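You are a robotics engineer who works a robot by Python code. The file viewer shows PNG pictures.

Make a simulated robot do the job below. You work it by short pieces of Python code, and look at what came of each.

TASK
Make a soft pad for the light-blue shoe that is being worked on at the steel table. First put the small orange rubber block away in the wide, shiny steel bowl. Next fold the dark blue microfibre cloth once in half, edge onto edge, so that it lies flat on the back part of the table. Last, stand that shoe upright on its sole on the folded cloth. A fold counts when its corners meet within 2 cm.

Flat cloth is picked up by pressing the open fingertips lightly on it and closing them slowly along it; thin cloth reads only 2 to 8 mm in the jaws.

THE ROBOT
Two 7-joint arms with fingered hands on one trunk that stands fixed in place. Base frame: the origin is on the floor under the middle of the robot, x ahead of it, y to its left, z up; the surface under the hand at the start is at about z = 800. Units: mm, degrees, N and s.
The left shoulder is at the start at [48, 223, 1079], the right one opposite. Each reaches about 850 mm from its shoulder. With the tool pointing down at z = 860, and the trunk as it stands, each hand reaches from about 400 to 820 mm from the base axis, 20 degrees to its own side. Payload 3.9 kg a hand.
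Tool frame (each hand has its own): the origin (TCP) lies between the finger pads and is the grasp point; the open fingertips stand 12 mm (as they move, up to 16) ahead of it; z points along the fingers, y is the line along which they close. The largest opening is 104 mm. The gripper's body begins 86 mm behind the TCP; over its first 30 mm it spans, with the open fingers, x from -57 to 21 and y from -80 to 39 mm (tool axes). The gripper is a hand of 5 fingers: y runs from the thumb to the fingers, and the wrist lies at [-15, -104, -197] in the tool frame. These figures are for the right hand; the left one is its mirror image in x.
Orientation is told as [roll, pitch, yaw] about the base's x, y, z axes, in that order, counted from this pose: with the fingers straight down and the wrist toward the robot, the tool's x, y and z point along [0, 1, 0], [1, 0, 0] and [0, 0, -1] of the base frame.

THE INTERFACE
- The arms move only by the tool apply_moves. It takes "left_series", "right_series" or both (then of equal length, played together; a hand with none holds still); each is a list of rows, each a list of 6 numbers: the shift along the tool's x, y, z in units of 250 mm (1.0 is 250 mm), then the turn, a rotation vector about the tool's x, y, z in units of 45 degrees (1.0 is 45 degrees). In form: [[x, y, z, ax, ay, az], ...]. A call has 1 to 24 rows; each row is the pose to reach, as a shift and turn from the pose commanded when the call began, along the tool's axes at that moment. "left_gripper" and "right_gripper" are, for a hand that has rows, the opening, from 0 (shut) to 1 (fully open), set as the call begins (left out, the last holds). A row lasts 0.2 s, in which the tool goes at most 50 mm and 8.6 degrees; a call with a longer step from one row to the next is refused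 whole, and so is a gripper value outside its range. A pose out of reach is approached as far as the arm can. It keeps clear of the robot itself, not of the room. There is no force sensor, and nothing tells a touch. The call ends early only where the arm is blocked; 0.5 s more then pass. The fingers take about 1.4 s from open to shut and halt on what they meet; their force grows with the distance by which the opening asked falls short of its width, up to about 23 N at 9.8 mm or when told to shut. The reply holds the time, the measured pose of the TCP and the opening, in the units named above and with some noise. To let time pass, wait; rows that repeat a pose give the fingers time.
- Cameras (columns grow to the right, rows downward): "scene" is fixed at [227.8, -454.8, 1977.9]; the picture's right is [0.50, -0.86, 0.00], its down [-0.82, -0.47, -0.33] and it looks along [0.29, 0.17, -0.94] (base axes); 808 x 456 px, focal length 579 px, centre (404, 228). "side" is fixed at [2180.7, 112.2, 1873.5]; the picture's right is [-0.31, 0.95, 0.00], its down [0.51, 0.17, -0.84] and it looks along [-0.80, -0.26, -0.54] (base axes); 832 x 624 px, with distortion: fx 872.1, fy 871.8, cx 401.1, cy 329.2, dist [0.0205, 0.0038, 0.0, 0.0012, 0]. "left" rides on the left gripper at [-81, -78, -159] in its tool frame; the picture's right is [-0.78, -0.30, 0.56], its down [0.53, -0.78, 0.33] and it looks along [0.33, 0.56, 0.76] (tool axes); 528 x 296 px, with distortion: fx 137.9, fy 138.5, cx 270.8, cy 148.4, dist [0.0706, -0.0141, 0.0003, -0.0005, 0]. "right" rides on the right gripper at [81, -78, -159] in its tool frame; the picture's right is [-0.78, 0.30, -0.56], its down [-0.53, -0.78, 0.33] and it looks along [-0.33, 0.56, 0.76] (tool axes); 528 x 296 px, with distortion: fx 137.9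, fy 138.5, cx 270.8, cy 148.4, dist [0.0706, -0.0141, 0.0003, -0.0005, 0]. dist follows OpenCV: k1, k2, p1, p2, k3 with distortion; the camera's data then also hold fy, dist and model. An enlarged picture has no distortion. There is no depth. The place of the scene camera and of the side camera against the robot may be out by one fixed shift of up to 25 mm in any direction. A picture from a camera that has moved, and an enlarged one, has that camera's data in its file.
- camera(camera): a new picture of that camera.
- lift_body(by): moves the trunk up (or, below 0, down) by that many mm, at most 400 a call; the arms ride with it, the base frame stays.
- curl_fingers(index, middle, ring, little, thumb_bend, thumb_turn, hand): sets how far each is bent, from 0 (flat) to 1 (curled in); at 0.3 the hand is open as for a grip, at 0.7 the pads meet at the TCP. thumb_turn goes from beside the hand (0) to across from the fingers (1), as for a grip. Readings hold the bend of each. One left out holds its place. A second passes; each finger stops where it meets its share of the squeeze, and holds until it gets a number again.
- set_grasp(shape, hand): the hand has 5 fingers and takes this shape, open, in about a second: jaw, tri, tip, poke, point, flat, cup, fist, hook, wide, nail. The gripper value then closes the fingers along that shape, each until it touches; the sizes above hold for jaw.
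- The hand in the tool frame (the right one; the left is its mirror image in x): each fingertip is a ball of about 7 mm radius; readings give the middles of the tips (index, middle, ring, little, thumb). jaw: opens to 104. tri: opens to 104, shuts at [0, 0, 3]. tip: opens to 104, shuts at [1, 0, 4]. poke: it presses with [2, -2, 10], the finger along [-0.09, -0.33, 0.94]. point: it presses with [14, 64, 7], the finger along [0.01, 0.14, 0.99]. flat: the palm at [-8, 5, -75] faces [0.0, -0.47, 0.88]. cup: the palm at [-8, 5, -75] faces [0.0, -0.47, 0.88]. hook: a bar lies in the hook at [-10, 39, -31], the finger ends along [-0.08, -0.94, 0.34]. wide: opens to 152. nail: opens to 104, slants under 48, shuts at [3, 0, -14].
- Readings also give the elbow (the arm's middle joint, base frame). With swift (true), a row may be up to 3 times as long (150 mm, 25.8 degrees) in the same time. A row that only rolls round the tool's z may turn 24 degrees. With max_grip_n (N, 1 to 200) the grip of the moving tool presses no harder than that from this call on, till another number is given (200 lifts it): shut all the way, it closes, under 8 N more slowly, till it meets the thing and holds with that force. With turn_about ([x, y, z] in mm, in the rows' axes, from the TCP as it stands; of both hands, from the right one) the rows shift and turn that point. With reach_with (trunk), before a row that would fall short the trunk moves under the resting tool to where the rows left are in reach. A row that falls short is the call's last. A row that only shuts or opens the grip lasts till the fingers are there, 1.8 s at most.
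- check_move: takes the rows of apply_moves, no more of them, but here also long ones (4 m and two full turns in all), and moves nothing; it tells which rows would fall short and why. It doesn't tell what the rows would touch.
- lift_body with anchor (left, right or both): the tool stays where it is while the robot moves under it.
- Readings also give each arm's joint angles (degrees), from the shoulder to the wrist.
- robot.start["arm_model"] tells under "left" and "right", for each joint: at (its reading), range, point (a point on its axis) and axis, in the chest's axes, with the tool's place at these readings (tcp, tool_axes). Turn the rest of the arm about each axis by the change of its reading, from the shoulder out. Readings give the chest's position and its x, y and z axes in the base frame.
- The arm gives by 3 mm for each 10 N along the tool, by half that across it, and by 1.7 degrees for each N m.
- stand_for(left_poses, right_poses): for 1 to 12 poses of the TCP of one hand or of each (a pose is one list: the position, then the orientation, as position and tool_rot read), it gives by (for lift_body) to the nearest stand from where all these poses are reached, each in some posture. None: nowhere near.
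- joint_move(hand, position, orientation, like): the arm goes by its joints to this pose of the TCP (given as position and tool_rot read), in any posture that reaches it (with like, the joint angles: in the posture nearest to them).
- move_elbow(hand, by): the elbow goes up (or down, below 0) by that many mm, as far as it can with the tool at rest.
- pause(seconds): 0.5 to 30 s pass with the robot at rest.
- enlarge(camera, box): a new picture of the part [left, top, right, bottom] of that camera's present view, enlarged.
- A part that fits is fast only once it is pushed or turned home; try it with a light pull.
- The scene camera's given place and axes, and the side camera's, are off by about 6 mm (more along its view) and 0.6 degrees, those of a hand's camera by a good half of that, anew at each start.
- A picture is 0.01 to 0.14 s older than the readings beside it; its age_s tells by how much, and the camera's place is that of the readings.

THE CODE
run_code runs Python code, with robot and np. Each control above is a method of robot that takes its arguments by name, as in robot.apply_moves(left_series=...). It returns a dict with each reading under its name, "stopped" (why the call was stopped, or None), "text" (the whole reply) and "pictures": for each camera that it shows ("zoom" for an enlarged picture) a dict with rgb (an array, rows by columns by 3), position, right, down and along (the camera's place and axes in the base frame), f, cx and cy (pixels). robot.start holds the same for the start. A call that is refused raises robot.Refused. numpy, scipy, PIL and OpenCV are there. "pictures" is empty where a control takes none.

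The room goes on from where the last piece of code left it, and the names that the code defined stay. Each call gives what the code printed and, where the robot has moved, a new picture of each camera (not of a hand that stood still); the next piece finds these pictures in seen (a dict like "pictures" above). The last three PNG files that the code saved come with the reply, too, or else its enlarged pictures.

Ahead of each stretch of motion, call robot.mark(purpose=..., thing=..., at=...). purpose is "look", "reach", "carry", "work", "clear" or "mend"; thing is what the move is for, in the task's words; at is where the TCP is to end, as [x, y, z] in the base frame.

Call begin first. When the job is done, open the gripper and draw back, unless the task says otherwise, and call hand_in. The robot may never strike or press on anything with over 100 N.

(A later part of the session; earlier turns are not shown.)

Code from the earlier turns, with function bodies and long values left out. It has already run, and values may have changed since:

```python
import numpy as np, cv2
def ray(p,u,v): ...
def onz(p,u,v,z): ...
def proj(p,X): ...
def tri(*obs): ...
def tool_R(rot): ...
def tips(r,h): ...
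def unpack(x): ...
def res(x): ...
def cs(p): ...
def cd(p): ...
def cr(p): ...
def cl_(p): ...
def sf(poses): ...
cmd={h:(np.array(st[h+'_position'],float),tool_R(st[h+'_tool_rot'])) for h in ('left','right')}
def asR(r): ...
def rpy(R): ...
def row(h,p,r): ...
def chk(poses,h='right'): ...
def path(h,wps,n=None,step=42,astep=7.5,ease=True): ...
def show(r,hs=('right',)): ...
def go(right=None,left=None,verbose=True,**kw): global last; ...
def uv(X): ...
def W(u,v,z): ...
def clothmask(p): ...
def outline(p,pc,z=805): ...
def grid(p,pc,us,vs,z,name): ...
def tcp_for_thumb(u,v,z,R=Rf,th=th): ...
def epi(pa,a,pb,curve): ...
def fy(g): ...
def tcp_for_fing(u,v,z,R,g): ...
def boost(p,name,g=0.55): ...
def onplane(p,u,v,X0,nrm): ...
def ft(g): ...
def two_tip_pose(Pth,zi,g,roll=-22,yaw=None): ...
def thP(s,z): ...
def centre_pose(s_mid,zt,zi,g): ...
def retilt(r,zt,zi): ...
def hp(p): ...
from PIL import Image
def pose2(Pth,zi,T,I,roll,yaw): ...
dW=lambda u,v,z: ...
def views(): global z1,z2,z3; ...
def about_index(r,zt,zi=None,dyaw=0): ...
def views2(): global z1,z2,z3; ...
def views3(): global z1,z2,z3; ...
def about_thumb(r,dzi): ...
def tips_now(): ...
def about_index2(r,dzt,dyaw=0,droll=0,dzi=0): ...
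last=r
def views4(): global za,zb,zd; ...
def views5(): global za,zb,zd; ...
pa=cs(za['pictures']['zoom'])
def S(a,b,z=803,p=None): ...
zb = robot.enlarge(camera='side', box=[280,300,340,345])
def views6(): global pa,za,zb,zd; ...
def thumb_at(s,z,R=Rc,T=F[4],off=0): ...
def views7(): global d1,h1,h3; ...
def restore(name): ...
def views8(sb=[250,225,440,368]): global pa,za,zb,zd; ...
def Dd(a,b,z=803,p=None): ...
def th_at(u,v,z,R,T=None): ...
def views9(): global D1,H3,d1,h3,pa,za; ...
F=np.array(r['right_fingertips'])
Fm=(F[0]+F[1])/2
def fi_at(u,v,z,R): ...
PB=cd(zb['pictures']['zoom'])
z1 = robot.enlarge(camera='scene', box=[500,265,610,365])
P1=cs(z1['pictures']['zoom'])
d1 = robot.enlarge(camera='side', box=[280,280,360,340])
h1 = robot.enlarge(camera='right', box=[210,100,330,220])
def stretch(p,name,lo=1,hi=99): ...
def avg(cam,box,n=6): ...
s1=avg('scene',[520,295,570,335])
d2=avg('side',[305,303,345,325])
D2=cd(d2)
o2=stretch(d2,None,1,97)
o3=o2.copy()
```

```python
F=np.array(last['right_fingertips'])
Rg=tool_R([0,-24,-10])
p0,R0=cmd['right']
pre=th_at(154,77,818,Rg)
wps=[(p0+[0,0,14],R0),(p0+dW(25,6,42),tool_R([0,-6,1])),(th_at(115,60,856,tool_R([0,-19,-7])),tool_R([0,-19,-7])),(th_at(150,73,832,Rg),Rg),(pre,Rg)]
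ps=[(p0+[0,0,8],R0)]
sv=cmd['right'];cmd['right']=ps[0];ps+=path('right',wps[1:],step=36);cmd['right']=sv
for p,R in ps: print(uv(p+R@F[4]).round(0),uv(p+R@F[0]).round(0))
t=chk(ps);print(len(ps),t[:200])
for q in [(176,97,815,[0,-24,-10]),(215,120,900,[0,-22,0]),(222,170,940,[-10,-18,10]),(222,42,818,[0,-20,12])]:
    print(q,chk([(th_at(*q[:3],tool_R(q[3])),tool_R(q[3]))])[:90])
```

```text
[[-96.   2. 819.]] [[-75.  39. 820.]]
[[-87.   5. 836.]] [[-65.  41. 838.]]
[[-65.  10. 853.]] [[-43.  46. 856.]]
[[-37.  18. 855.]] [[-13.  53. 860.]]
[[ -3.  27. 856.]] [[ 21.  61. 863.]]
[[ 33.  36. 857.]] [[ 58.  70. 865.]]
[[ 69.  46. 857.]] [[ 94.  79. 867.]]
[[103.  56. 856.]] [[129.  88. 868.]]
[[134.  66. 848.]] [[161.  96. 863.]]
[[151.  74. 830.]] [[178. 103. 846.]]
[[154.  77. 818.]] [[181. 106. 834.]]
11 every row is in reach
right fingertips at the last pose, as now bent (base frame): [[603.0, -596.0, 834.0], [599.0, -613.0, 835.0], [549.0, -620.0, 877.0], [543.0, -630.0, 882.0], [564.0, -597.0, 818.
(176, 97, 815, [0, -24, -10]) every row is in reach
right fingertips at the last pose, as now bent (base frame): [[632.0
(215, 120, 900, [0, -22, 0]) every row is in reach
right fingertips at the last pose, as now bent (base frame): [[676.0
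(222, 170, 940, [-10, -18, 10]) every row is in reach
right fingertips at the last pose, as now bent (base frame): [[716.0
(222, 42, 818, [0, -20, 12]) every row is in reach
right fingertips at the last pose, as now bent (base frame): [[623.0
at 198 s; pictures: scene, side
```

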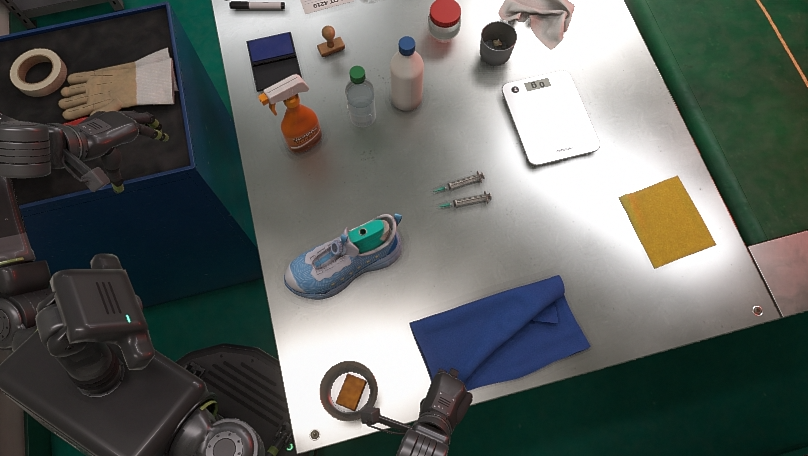

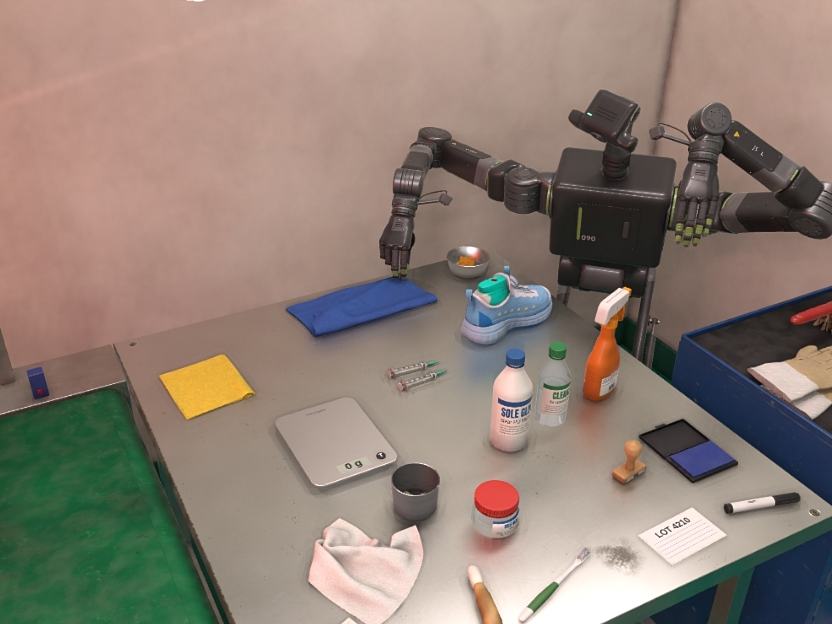

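```python
ps=[(p0+[0,0,12],R0)]
wps=[(p0+dW(4,1,27),tool_R([0,-4,2.5])),(p0+dW(45,12,44),tool_R([0,-8,0])),(th_at(115,60,856,tool_R([0,-19,-7])),tool_R([0,-19,-7])),(th_at(150,73,832,Rg),Rg),(pre,Rg)]
sv=cmd['right'];cmd['right']=ps[0];ps+=path('right',wps,step=36);cmd['right']=sv
t=chk(ps);print(len(ps),t[:40]);assert t.startswith('every')
robot.mark(purpose='reach',thing='far corner of the dark blue cloth',at=[float(x) for x in th_at(176,97,815,Rg)])
r=go(right=ps)
F=np.array(r['right_fingertips']);print(uv(tips(r,'right')).round(1))
za = robot.enlarge(camera='scene', box=[390,235,640,405]);pa=cs(za['pictures']['zoom']);boost(za['pictures']['zoom'],'a.png')
d1 = robot.enlarge(camera='side', box=[284,272,364,332]);boost(d1['pictures']['zoom'],'b.png',0.5);D1=cd(d1['pictures']['zoom'])
h1=avg('right',[215,135,305,215],5);H1=cr(h1);boost(h1,'c.png',0.45)
```

```text
10 every row is in reach
right fingertips a
t 200.4 stopped None
right pos [583.3, -599.4, 830.5] rot [0.2, -23.7, -10.0] w 26.5 | cmd [ 581.7  -600.51  829.32] [ -0. -24. -10.]
  bend [0.6, 0.59, 0.95, 0.96, 0.6, 1.0] joints [89.8, 91.7, -70.9, 89.2, 78.1, -31.6, 14.5] elbow [104.2, -552.0, 964.1]
[[180.9 108.3 835. ]
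 [190.1  93.9 834.5]
 [161.1  51.6 877.9]
 [163.1  40.1 883.5]
 [154.3  78.9 819.3]]
at 200 s; pictures: scene, right, side, a.png, b.png, c.png
```

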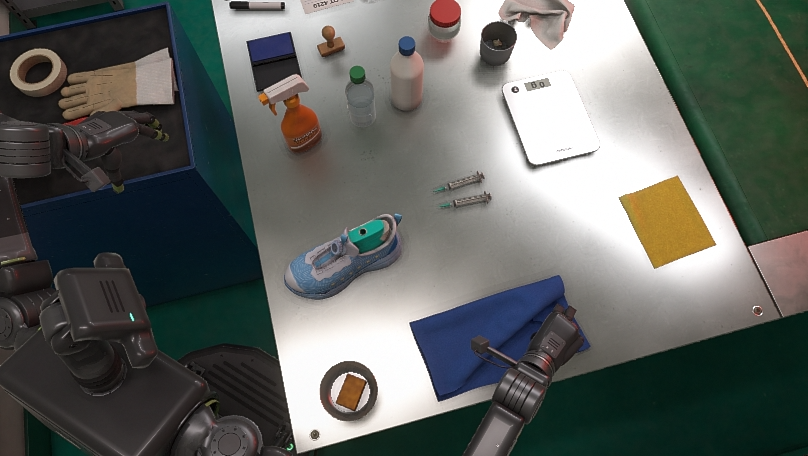

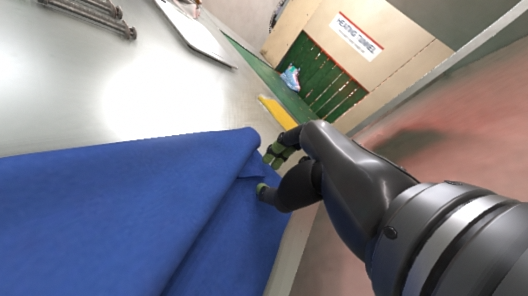

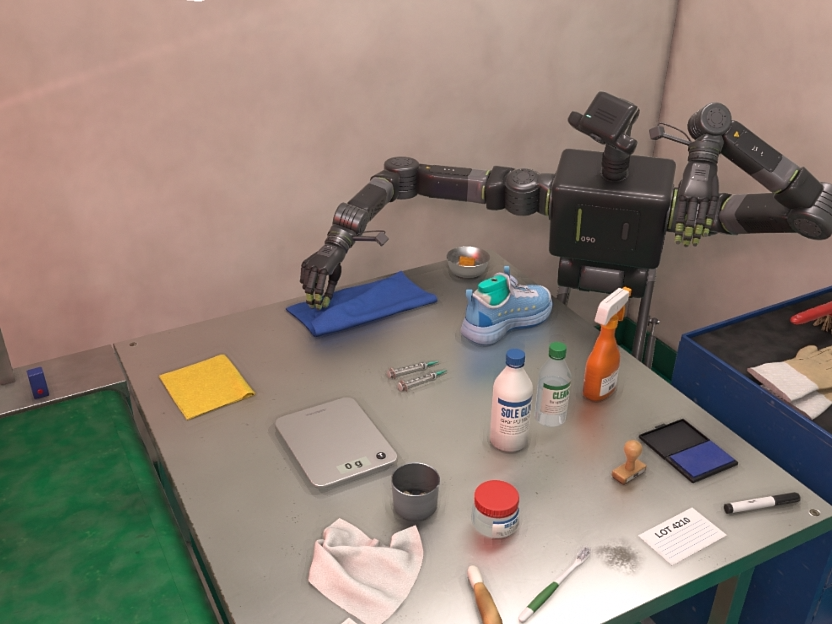

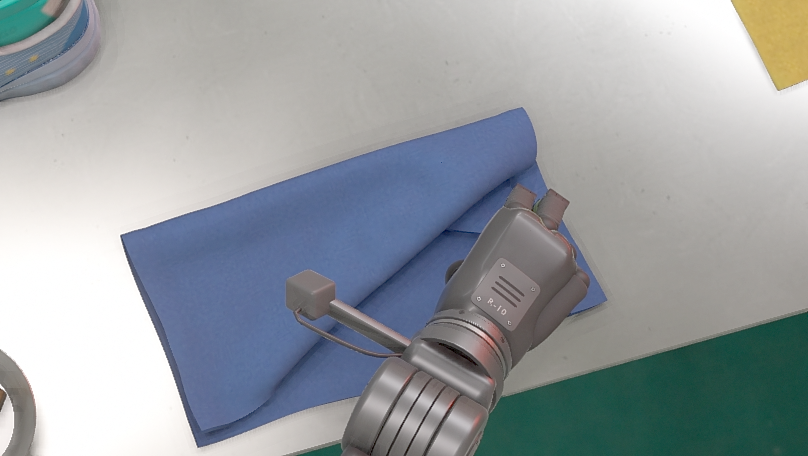

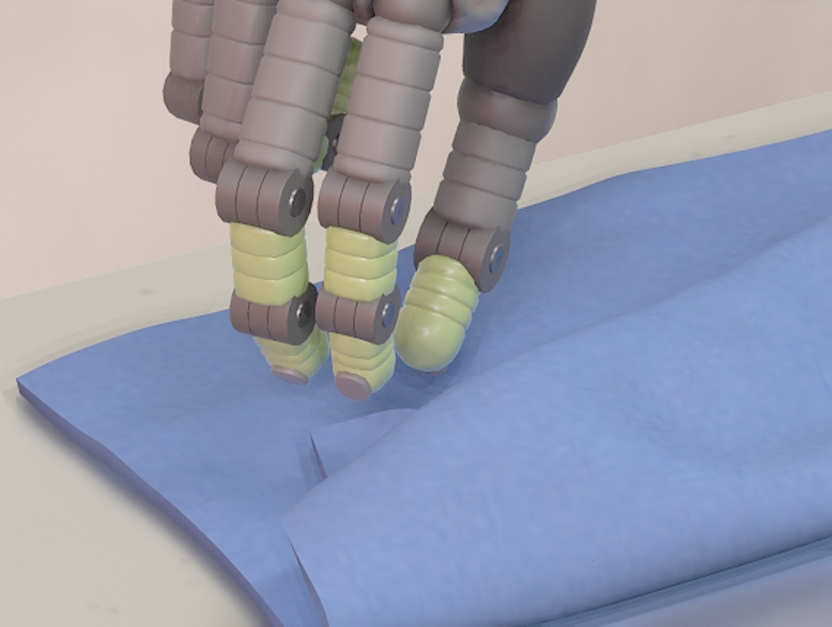

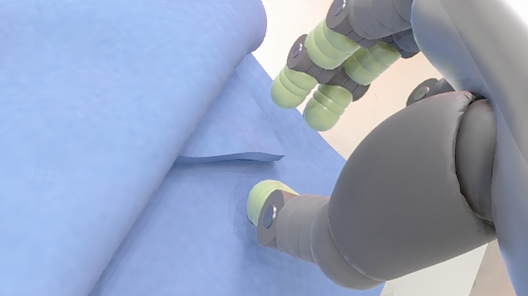

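```python
print('near top',S(203,431,808).round(1),'near low',S(197,447,804).round(1))
h3=avg('right',[232,160,282,205],6);H3=cr(h3)
im=(255*(h3['rgb']/255.)**0.45).astype(np.uint8);im=cv2.resize(im,None,fx=2,fy=2,interpolation=cv2.INTER_CUBIC)
T=tips(last,'right')
for X in T[[0,1,4]]:
    x,y=proj(H3,X)[0]*2+0.5;cv2.circle(im,(int(x),int(y)),3,(255,0,0),-1)
    x2,y2=proj(H3,X+7*np.array(H3['right'] if 'right' in H3 else [0,0,1]))[0]*2+0.5;cv2.circle(im,(int(x),int(y)),int(np.hypot(x2-x,y2-y)),(255,0,0),1)
for (a,b) in [(417,268),(390,264),(360,260),(330,256),(300,252)]:
    for z,c in ((804,(0,0,0)),(807.5,(255,0,0)),(811,(0,255,0)),(815,(255,255,0))):
        X=onz(P1,a,b,z);x,y=proj(H3,X)[0]*2+0.5;cv2.circle(im,(int(x),int(y)),2,c,-1)
Image.fromarray(im).save('a.png')
im=(255*(d1['pictures']['zoom']['rgb']/255.)**0.5).astype(np.uint8).copy()
for X in T[[0,1,4]]:
    x,y=proj(D1,X)[0];cv2.circle(im,(int(x),int(y)),3,(255,0,0),-1)
    x2,y2=proj(D1,X+7*np.array(D1['right']))[0];cv2.circle(im,(int(x),int(y)),int(np.hypot(x2-x,y2-y)),(255,0,0),1)
Image.fromarray(im).save('b.png')
print(uv(H3['position']))
```

```text
near top [-79.2  12.1 808. ] near low [-86.1   2.6 804. ]
[[ 15.01  71.75 945.64]]
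at 200 s; pictures: a.png, b.png
```

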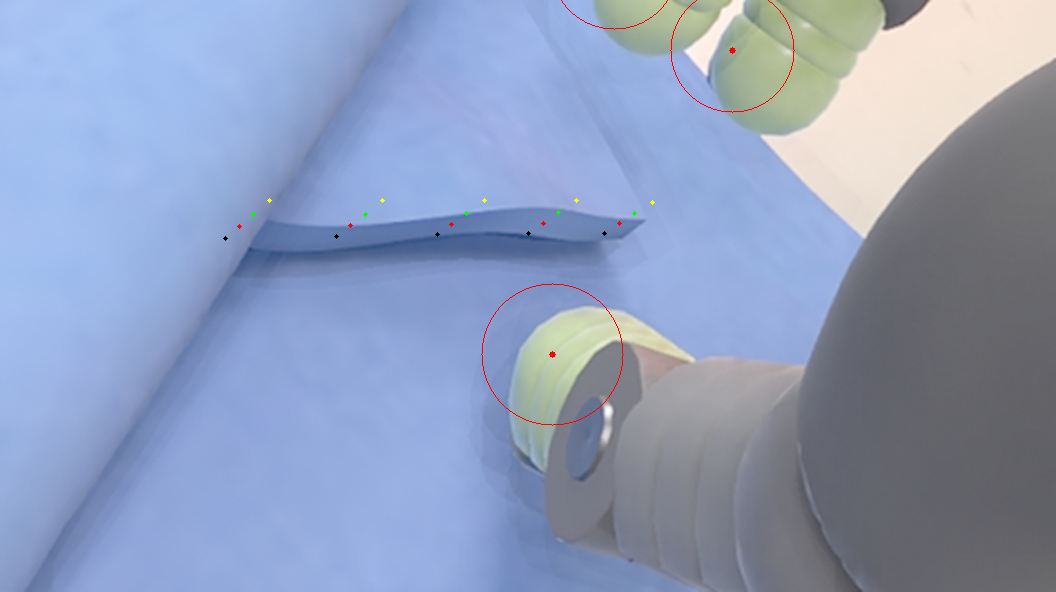

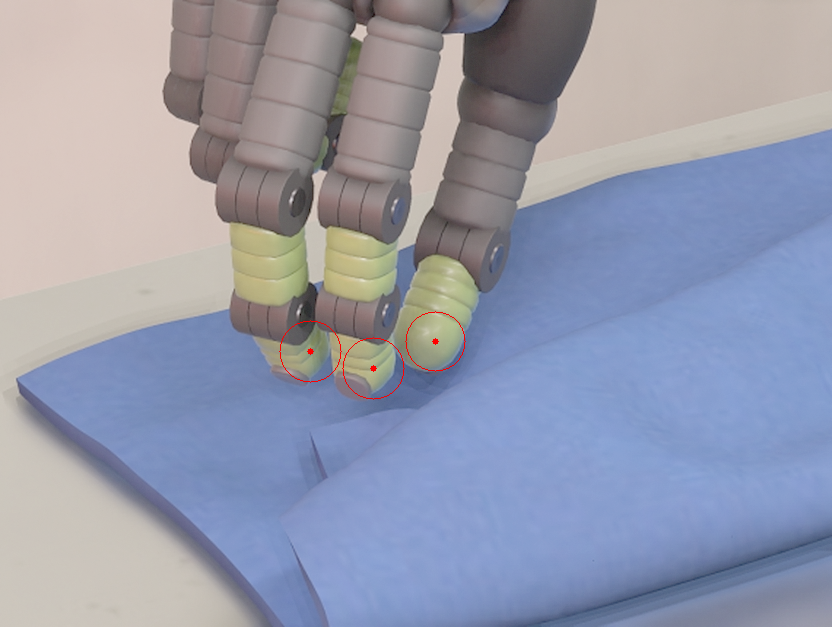

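```python
off=np.array([0.3,1.5,1.0])
def tha(u,v,z,R=Rg): return (th_at(u-off[0],v-off[1],z-off[2],R),R)
ps=[tha(160,80.5,815),tha(164.5,83.5,812.8),tha(167.3,86.6,812.5)]
r=go(right=ps);print(uv(tips(r,'right')).round(1)[[0,1,4]])
def close_views():
    global h3,H3,d1,D1
    h3=avg('right',[225,150,290,205],3);H3=cr(h3)
    im=(255*(h3['rgb']/255.)**0.45).astype(np.uint8);Image.fromarray(cv2.resize(im,None,fx=1.6,fy=1.6,interpolation=cv2.INTER_CUBIC)).save('a.png')
    d1=avg('side',[294,287,350,329],3);D1=cd(d1);boost(d1,'b.png',0.5)
close_views()
```

```text
t 201.4 stopped None
right pos [597.2, -603.6, 823.8] rot [0.2, -23.6, -9.9] w 26.5 | cmd [ 596.6  -604.09  822.82] [  0. -24. -10.]
  bend [0.6, 0.59, 0.95, 0.96, 0.59, 1.0] joints [89.3, 89.1, -70.9, 85.7, 78.8, -31.0, 12.7] elbow [120.3, -551.3, 956.3]
[[193.6 115.3 828.3]
 [202.9 100.9 827.7]
 [167.   85.8 812.6]]
at 201 s; pictures: scene, right, side, a.png, b.png
```

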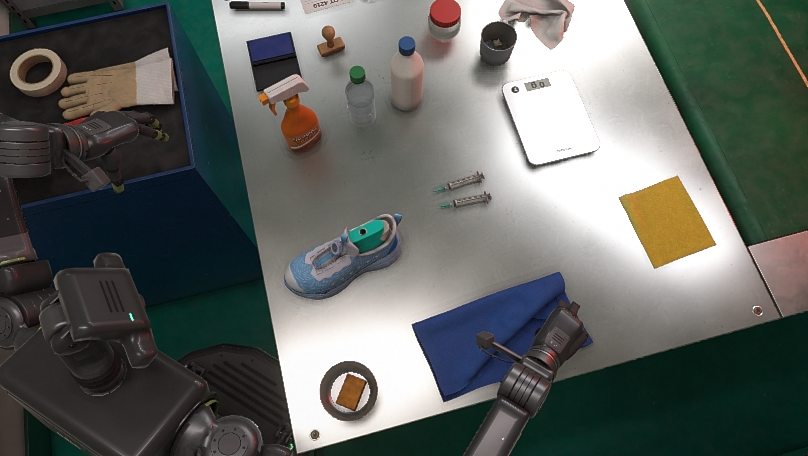

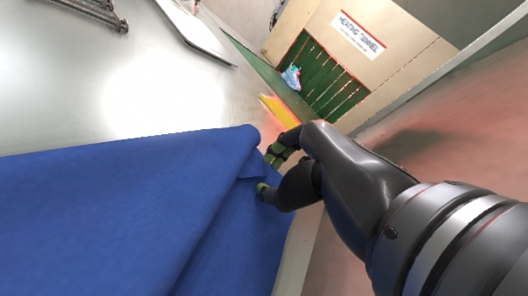

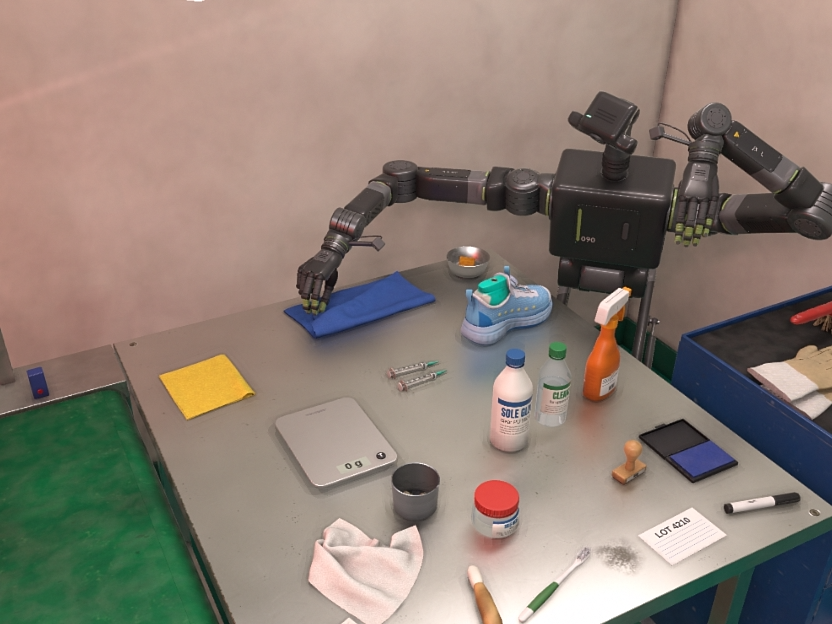

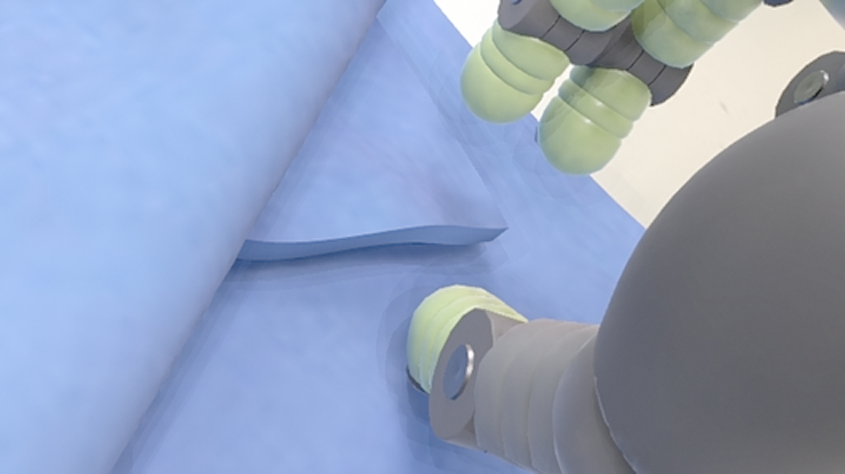

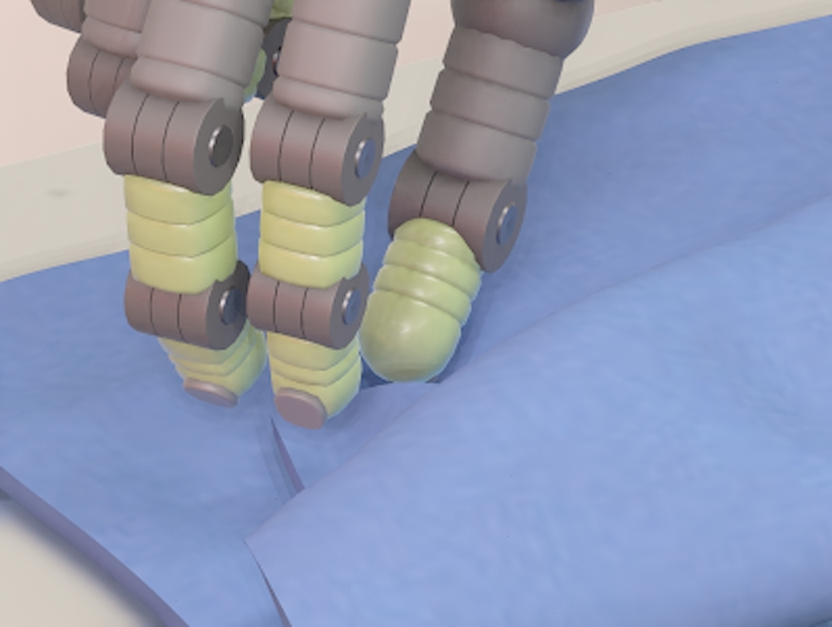

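```python
za = robot.enlarge(camera='scene', box=[390,235,640,405]);pa=cs(za['pictures']['zoom']);boost(za['pictures']['zoom'],'a.png')
print('tip from side @809',uv(onz(D1,271,413,809)).round(1))
Th=tips(last,'right')[4]
print(proj(D1,Th), proj(H3,Th)*1.6)
# hand camera with the fingertip offset removed
for nm,(a,b) in dict(tip=(508,228),apex=(430,226),apexlow=(425,244),e2=(250,241)).items():
    for z in (807,810,813,816):
        print(nm,z,uv(onz(H3,a/1.6-14,b/1.6-8.5,z)).round(1),end=' ')
    print()
X,e=tri((H3,508/1.6-14,228/1.6-8.5),(D1,271,413));print(uv(X),e)
X,e=tri((H3,430/1.6-14,226/1.6-8.5),(D1,385,385));print(uv(X),e)
```

```text
tip from side @809 [[194.4  90.4 809. ]]
[[418.85 338.47]] [[439.73 319.11]]
tip 807 [[198.2  96.2 807. ]] tip 810 [[194.3  95.8 810. ]] tip 813 [[190.4  95.4 813. ]] tip 816 [[186.6  95.  816. ]] 
apex 807 [[181.8 103.2 807. ]] apex 810 [[178.3 102.7 810. ]] apex 813 [[174.8 102.1 813. ]] apex 816 [[171.3 101.6 816. ]] 
apexlow 807 [[178.3 101.  807. ]] apexlow 810 [[174.8 100.5 810. ]] apexlow 813 [[171.4 100.  813. ]] apexlow 816 [[168.   99.5 816. ]] 
e2 807 [[148.5 114.  807. ]] e2 810 [[145.7 113.2 810. ]] e2 813 [[143.  112.4 813. ]] e2 816 [[140.2 111.6 816. ]] 
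[[195.12  95.05 810.71]] [1.2860648240009687, 1.2860648240009664]
[[177.13 100.96 813.41]] [2.2549297221056808, 2.254929722105487]
at 201 s; pictures: a.png
```

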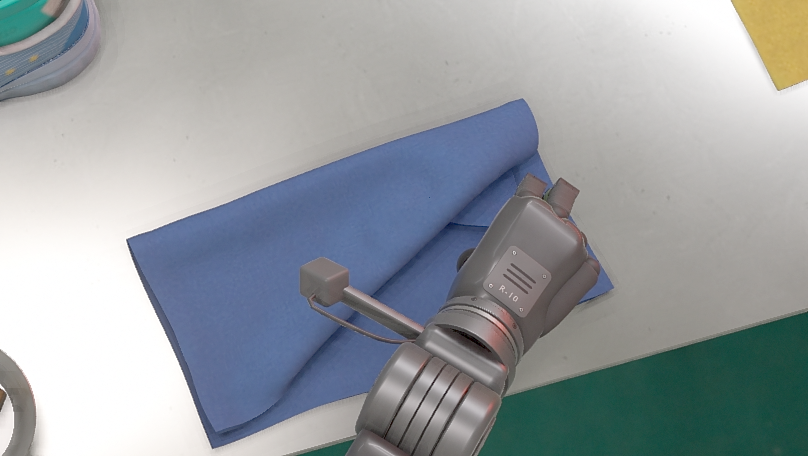

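```python
off=np.array([0.0,0.7,1.0])
ps=[tha(167,86,815.2),tha(169.5,89.5,815.0),tha(171.5,93.3,814.8)]
r=go(right=ps);print(uv(tips(r,'right')).round(1)[[0,1,4]])
close_views()
```

```text
t 202.4 stopped None
right pos [604.3, -602.7, 825.5] rot [0.1, -23.7, -10.0] w 26.5 | cmd [ 605.1  -602.03  825.12] [  0. -24. -10.]
  bend [0.6, 0.59, 0.95, 0.96, 0.6, 1.0] joints [89.7, 87.7, -70.3, 84.8, 77.7, -31.8, 13.2] elbow [127.6, -551.2, 959.1]
[[198.  120.9 830. ]
 [207.2 106.5 829.5]
 [171.4  91.5 814.3]]
at 202 s; pictures: scene, right, side, a.png, b.png
```

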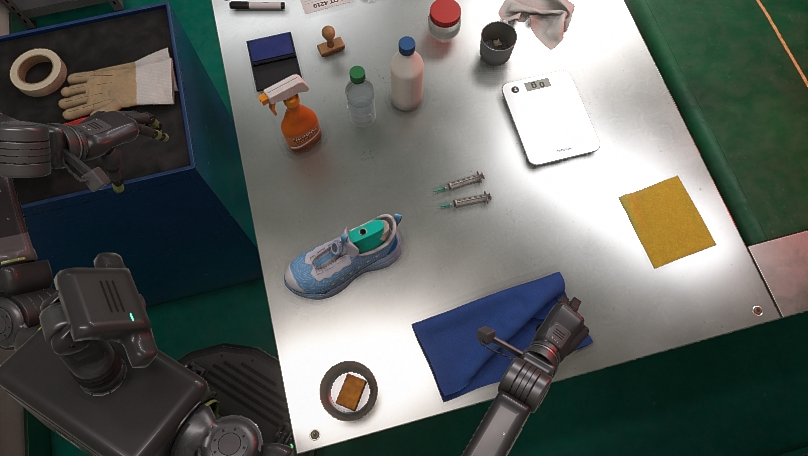

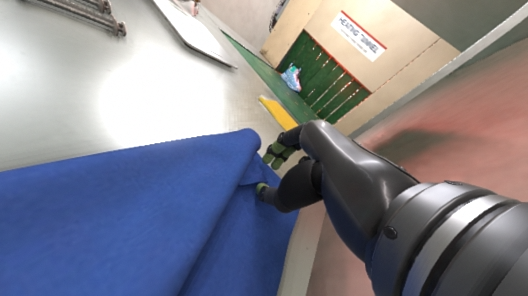

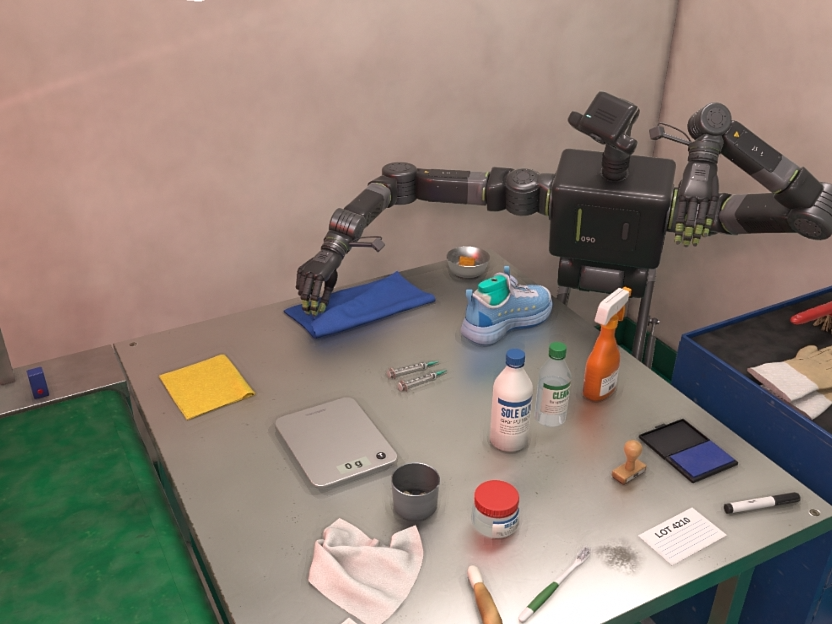

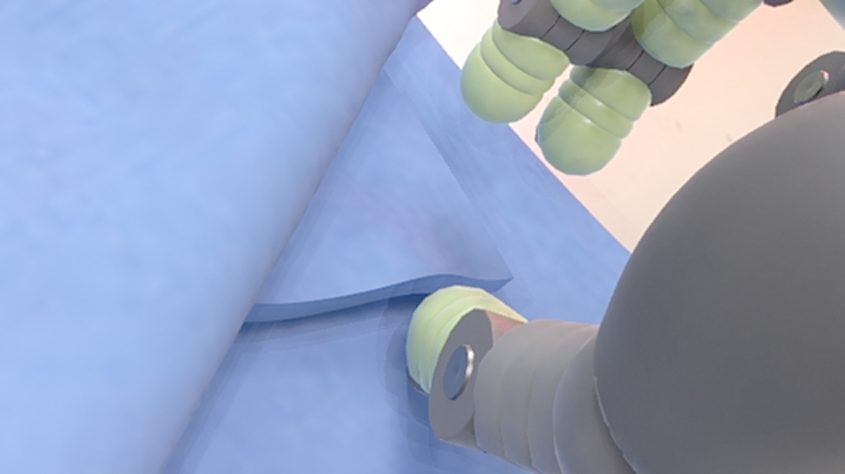

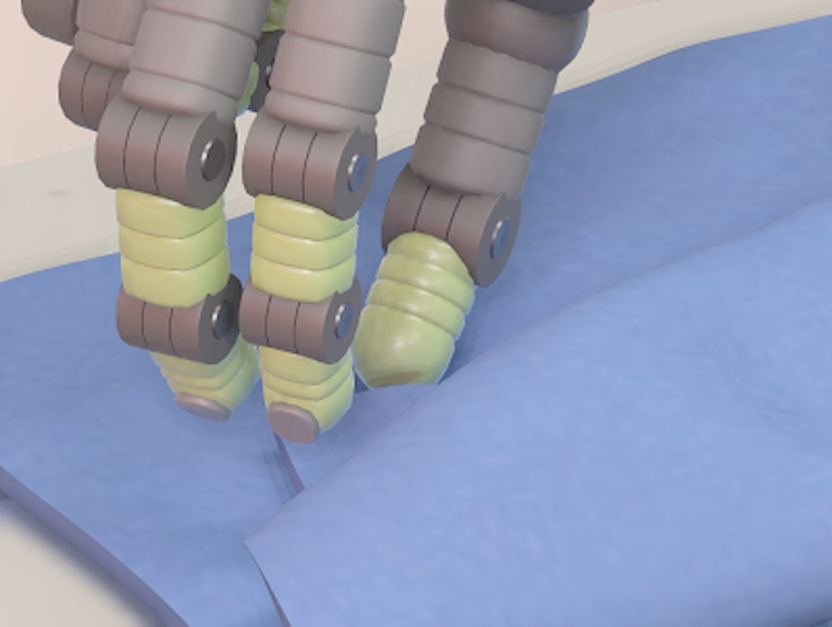

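```python
off=np.zeros(3)
ps=[tha(172.6,95.2,813.9),tha(173.4,97.2,814.2),tha(174.4,99.8,816.2),tha(175.4,102.3,819.2)]
r=go(right=ps);print(uv(tips(r,'right')).round(1)[[0,1,4]])
close_views()
```

```text
t 203.8 stopped None
right pos [615.5, -599.1, 831.3] rot [0.1, -23.6, -10.0] w 26.5 | cmd [ 614.75 -598.01  830.52] [  0. -24. -10.]
  bend [0.6, 0.59, 0.95, 0.96, 0.6, 1.0] joints [89.6, 85.4, -69.8, 83.1, 76.6, -32.7, 13.6] elbow [138.3, -547.5, 960.1]
[[203.3 131.4 835.8]
 [212.5 117.  835.2]
 [176.6 102.  820.1]]
at 204 s; pictures: scene, right, side, a.png, b.png
```

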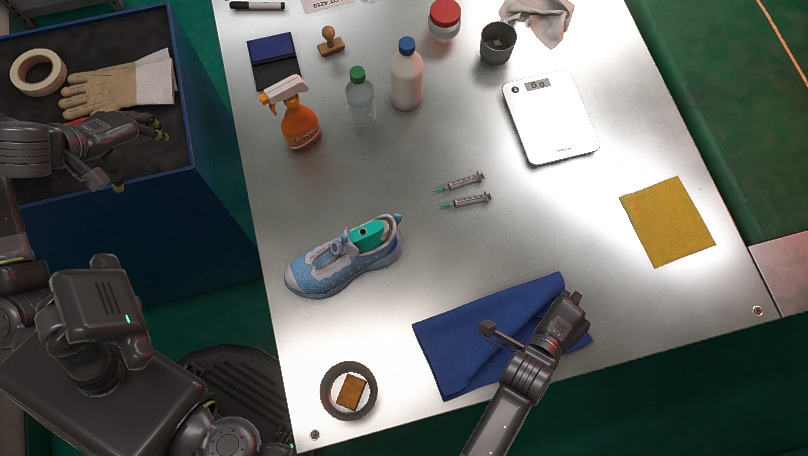

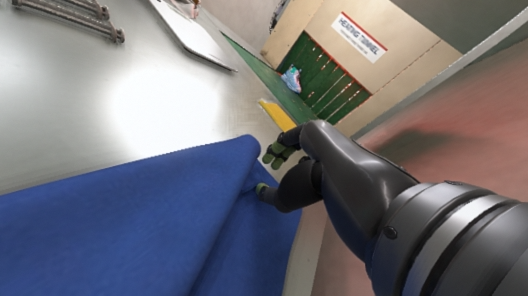

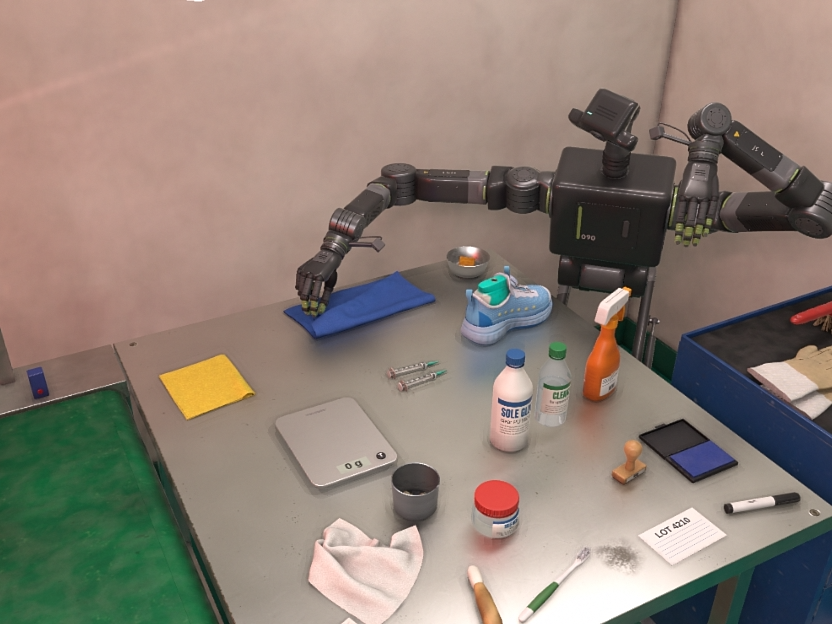

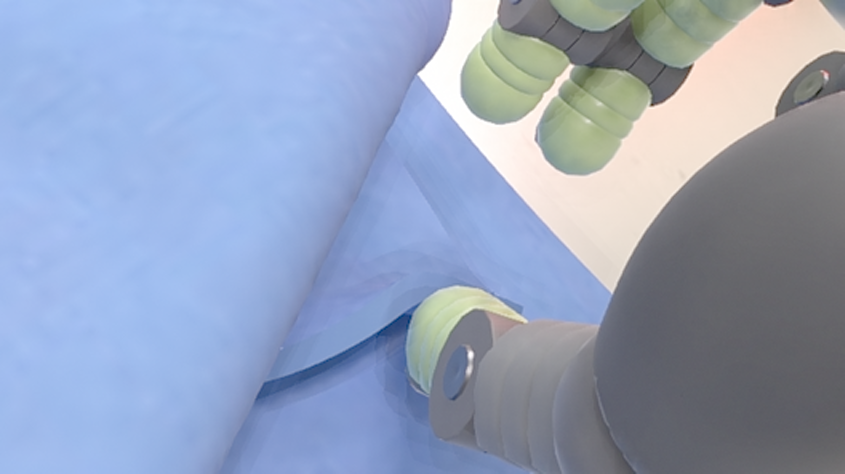

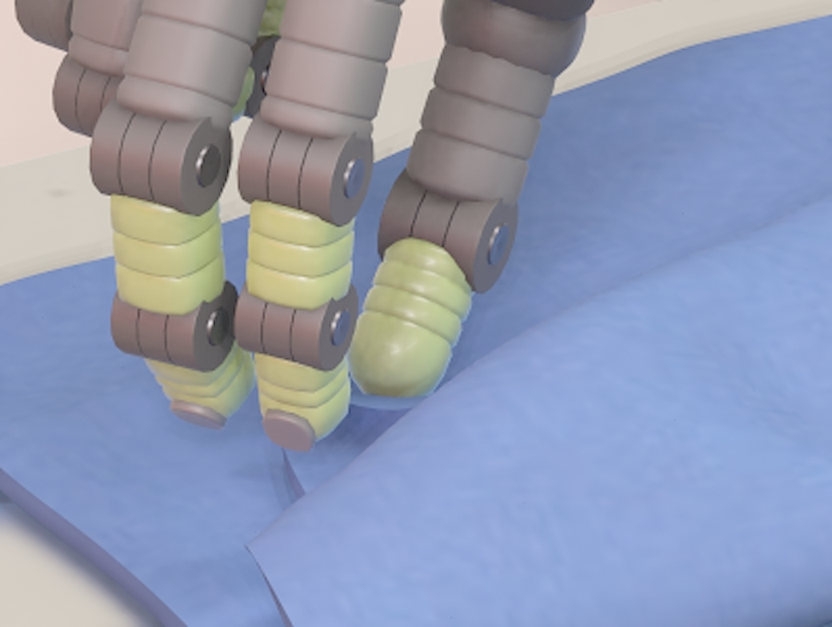

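```python
for z in (815,820,825,830): print(z,uv(onz(D1,248,545,z)).round(1))
ps=[tha(177.4,105.2,822),tha(179.6,108.2,825.2)]
r=go(right=ps);print(uv(tips(r,'right')).round(1)[[0,1,4]])
close_views()
```

```text
815 [[215.8 134.5 815. ]]
820 [[218.5 142.1 820. ]]
825 [[221.3 149.7 825. ]]
830 [[224.  157.3 830. ]]
t 204.5 stopped None
right pos [622.1, -597.5, 836.0] rot [0.2, -23.7, -10.0] w 26.5 | cmd [ 621.9  -596.86  836.52] [  0. -24. -10.]
  bend [0.6, 0.59, 0.95, 0.96, 0.6, 1.0] joints [90.3, 84.0, -69.1, 81.7, 76.4, -34.0, 13.1] elbow [146.0, -548.7, 954.3]
[[206.8 137.3 840.5]
 [216.  122.8 840. ]
 [180.1 107.9 824.8]]
at 205 s; pictures: scene, right, side, a.png, b.png
```

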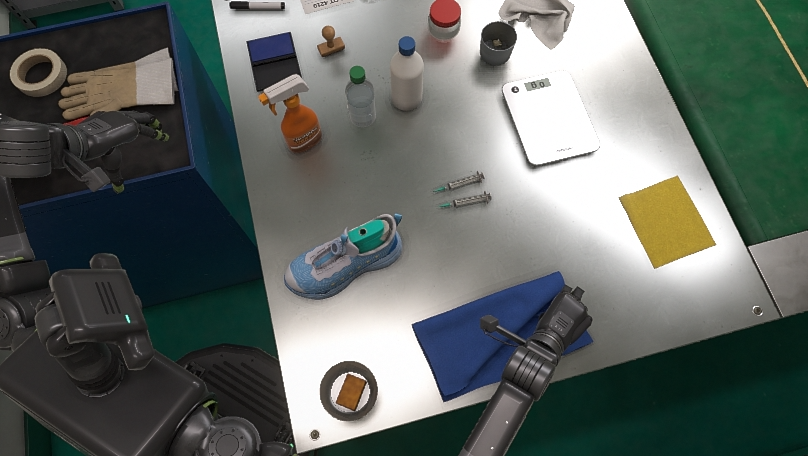

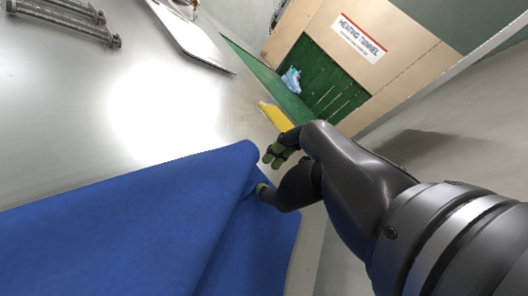

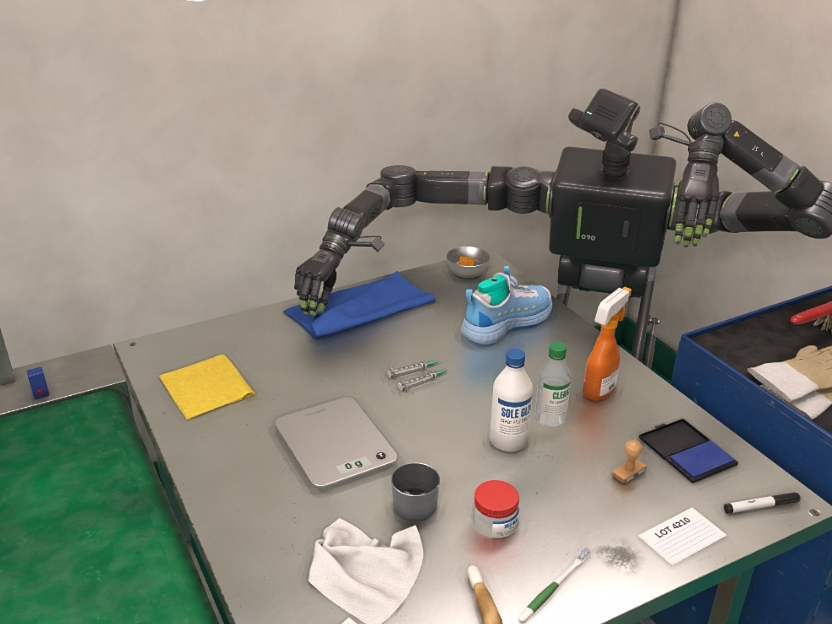

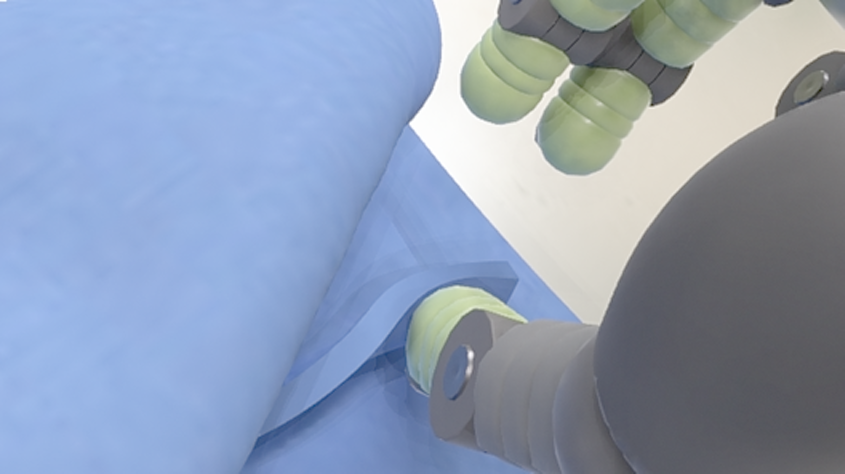

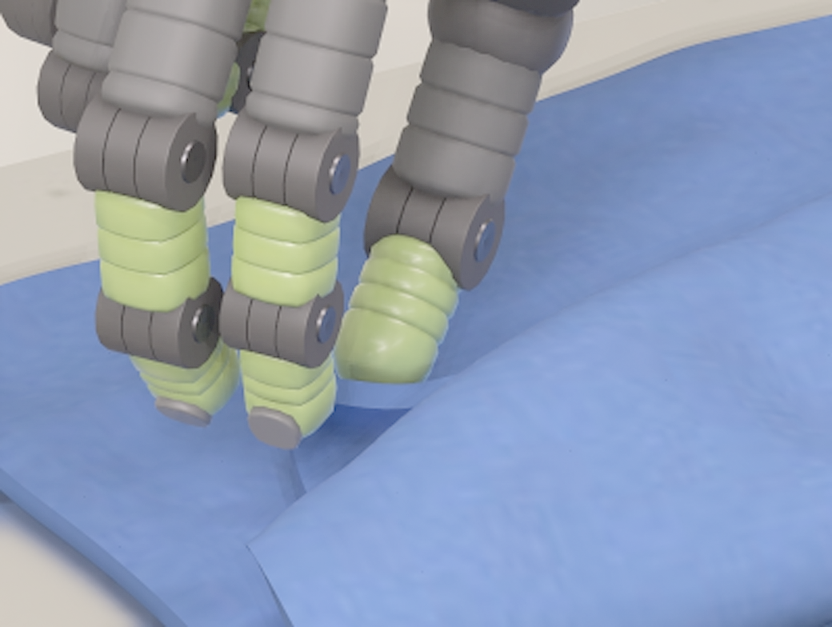

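```python
ps=[tha(183,108.2,822),tha(185.6,107.6,817.5)]
r=go(right=ps);print(uv(tips(r,'right')).round(1)[[0,1,4]])
close_views()
```

```text
t 205.3 stopped None
right pos [625.1, -601.9, 827.8] rot [0.1, -23.6, -9.9] w 26.5 | cmd [ 625.68 -601.56  828.82] [  0. -24. -10.]
  bend [0.6, 0.59, 0.95, 0.96, 0.6, 1.0] joints [89.6, 83.3, -69.4, 80.2, 77.3, -32.9, 11.8] elbow [149.1, -546.8, 953.2]
[[212.  136.3 832.3]
 [221.2 121.9 831.7]
 [185.4 106.9 816.6]]
at 205 s; pictures: scene, right, side, a.png, b.png
```

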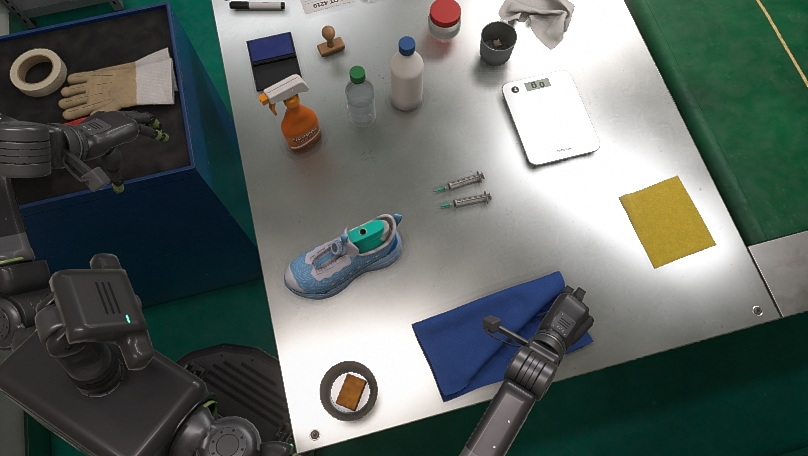

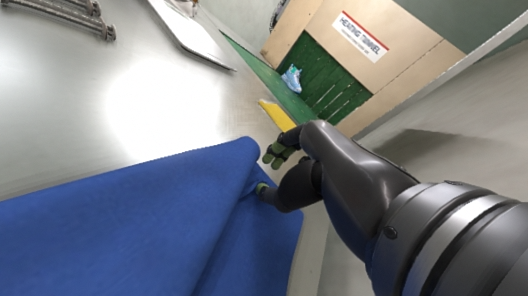

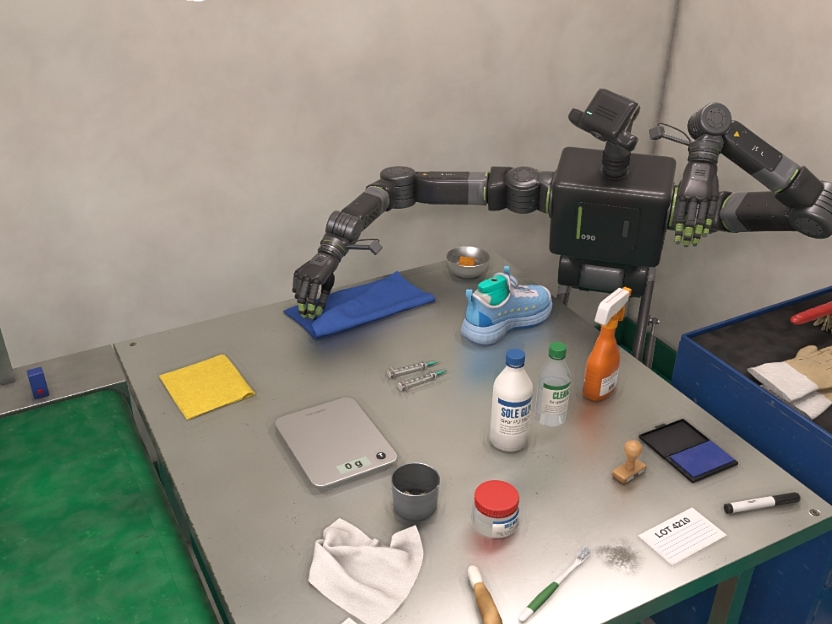

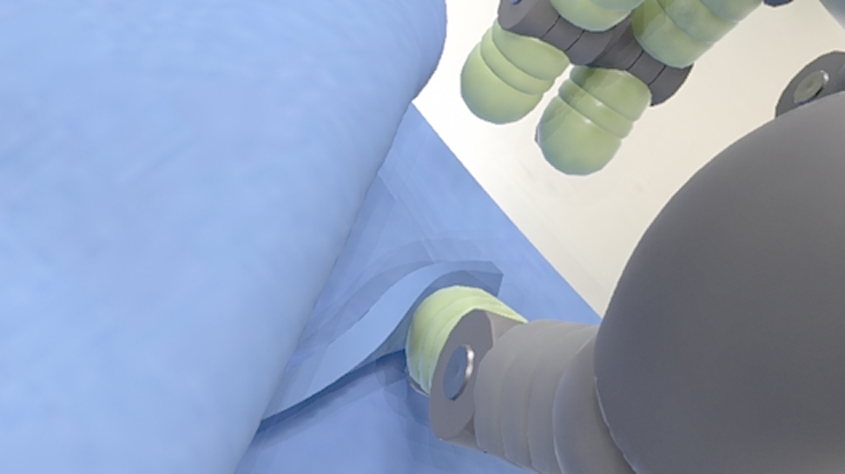

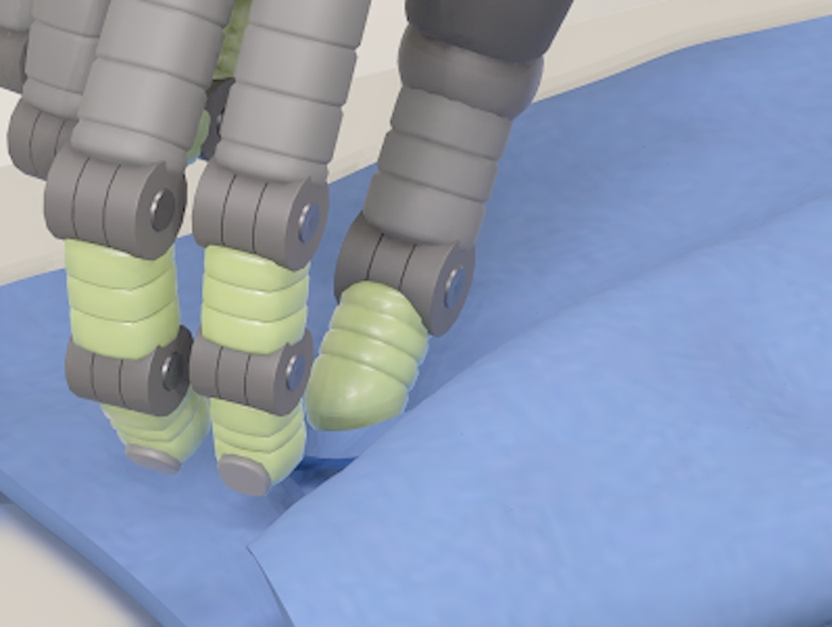

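```python
R=tool_R(last['right_tool_rot']);p=np.array(last['right_position'])
X,e=tri((H3,458/1.6-14,372/1.6-8.5),(D1,455+7,287+3));print('pin tool',(R.T@(X-p)).round(1),e)
print(last['right_fingertips'],last['left_fingertips'],last['left_tool_rot'],last['left_position'],last['left_bend'])
TL=tips(last,'left');print(TL.round(0))
s2=avg('scene',[70,105,180,205],3);S2=cs(s2);d2=avg('side',[655,185,735,255],3);D2=cd(d2)
for pic,P,nm in ((s2,S2,'a.png'),(d2,D2,'b.png')):
    im=(255*(pic['rgb']/255.)**0.5).astype(np.uint8).copy()
    for X in TL:
        x,y=proj(P,X)[0];cv2.circle(im,(int(x),int(y)),3,(255,0,0),-1)
    Image.fromarray(im).save(nm)
l1=robot.enlarge(camera='left',box=[160,90,360,240])['pictures']['zoom'];boost(l1,'c.png',0.5)
```

```text
pin tool [  9.3 -30.9 -17.2] [0.1483927782051454, 0.14839277820532704]
[[8.7, 20.7, 4.2], [-8.4, 19.7, 4.3], [-25.8, -7.0, -54.9], [-36.3, -9.3, -62.1], [0.2, -21.1, 3.0]] [[-5.7, 58.3, 3.2], [10.7, 59.8, 4.6], [28.1, 59.4, -0.3], [43.1, 56.6, -19.0], [0.0, -59.4, 2.1]] [-0.3, 0.0, 0.1] [418.9, 170.6, 1059.7] [0.3, 0.3, 0.3, 0.3, 0.3, 0.97]
[[ 477.  165. 1057.]
 [ 479.  181. 1055.]
 [ 478.  199. 1060.]
 [ 475.  214. 1078.]
 [ 360.  170. 1058.]]
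at 205 s; pictures: a.png, b.png, c.png
```

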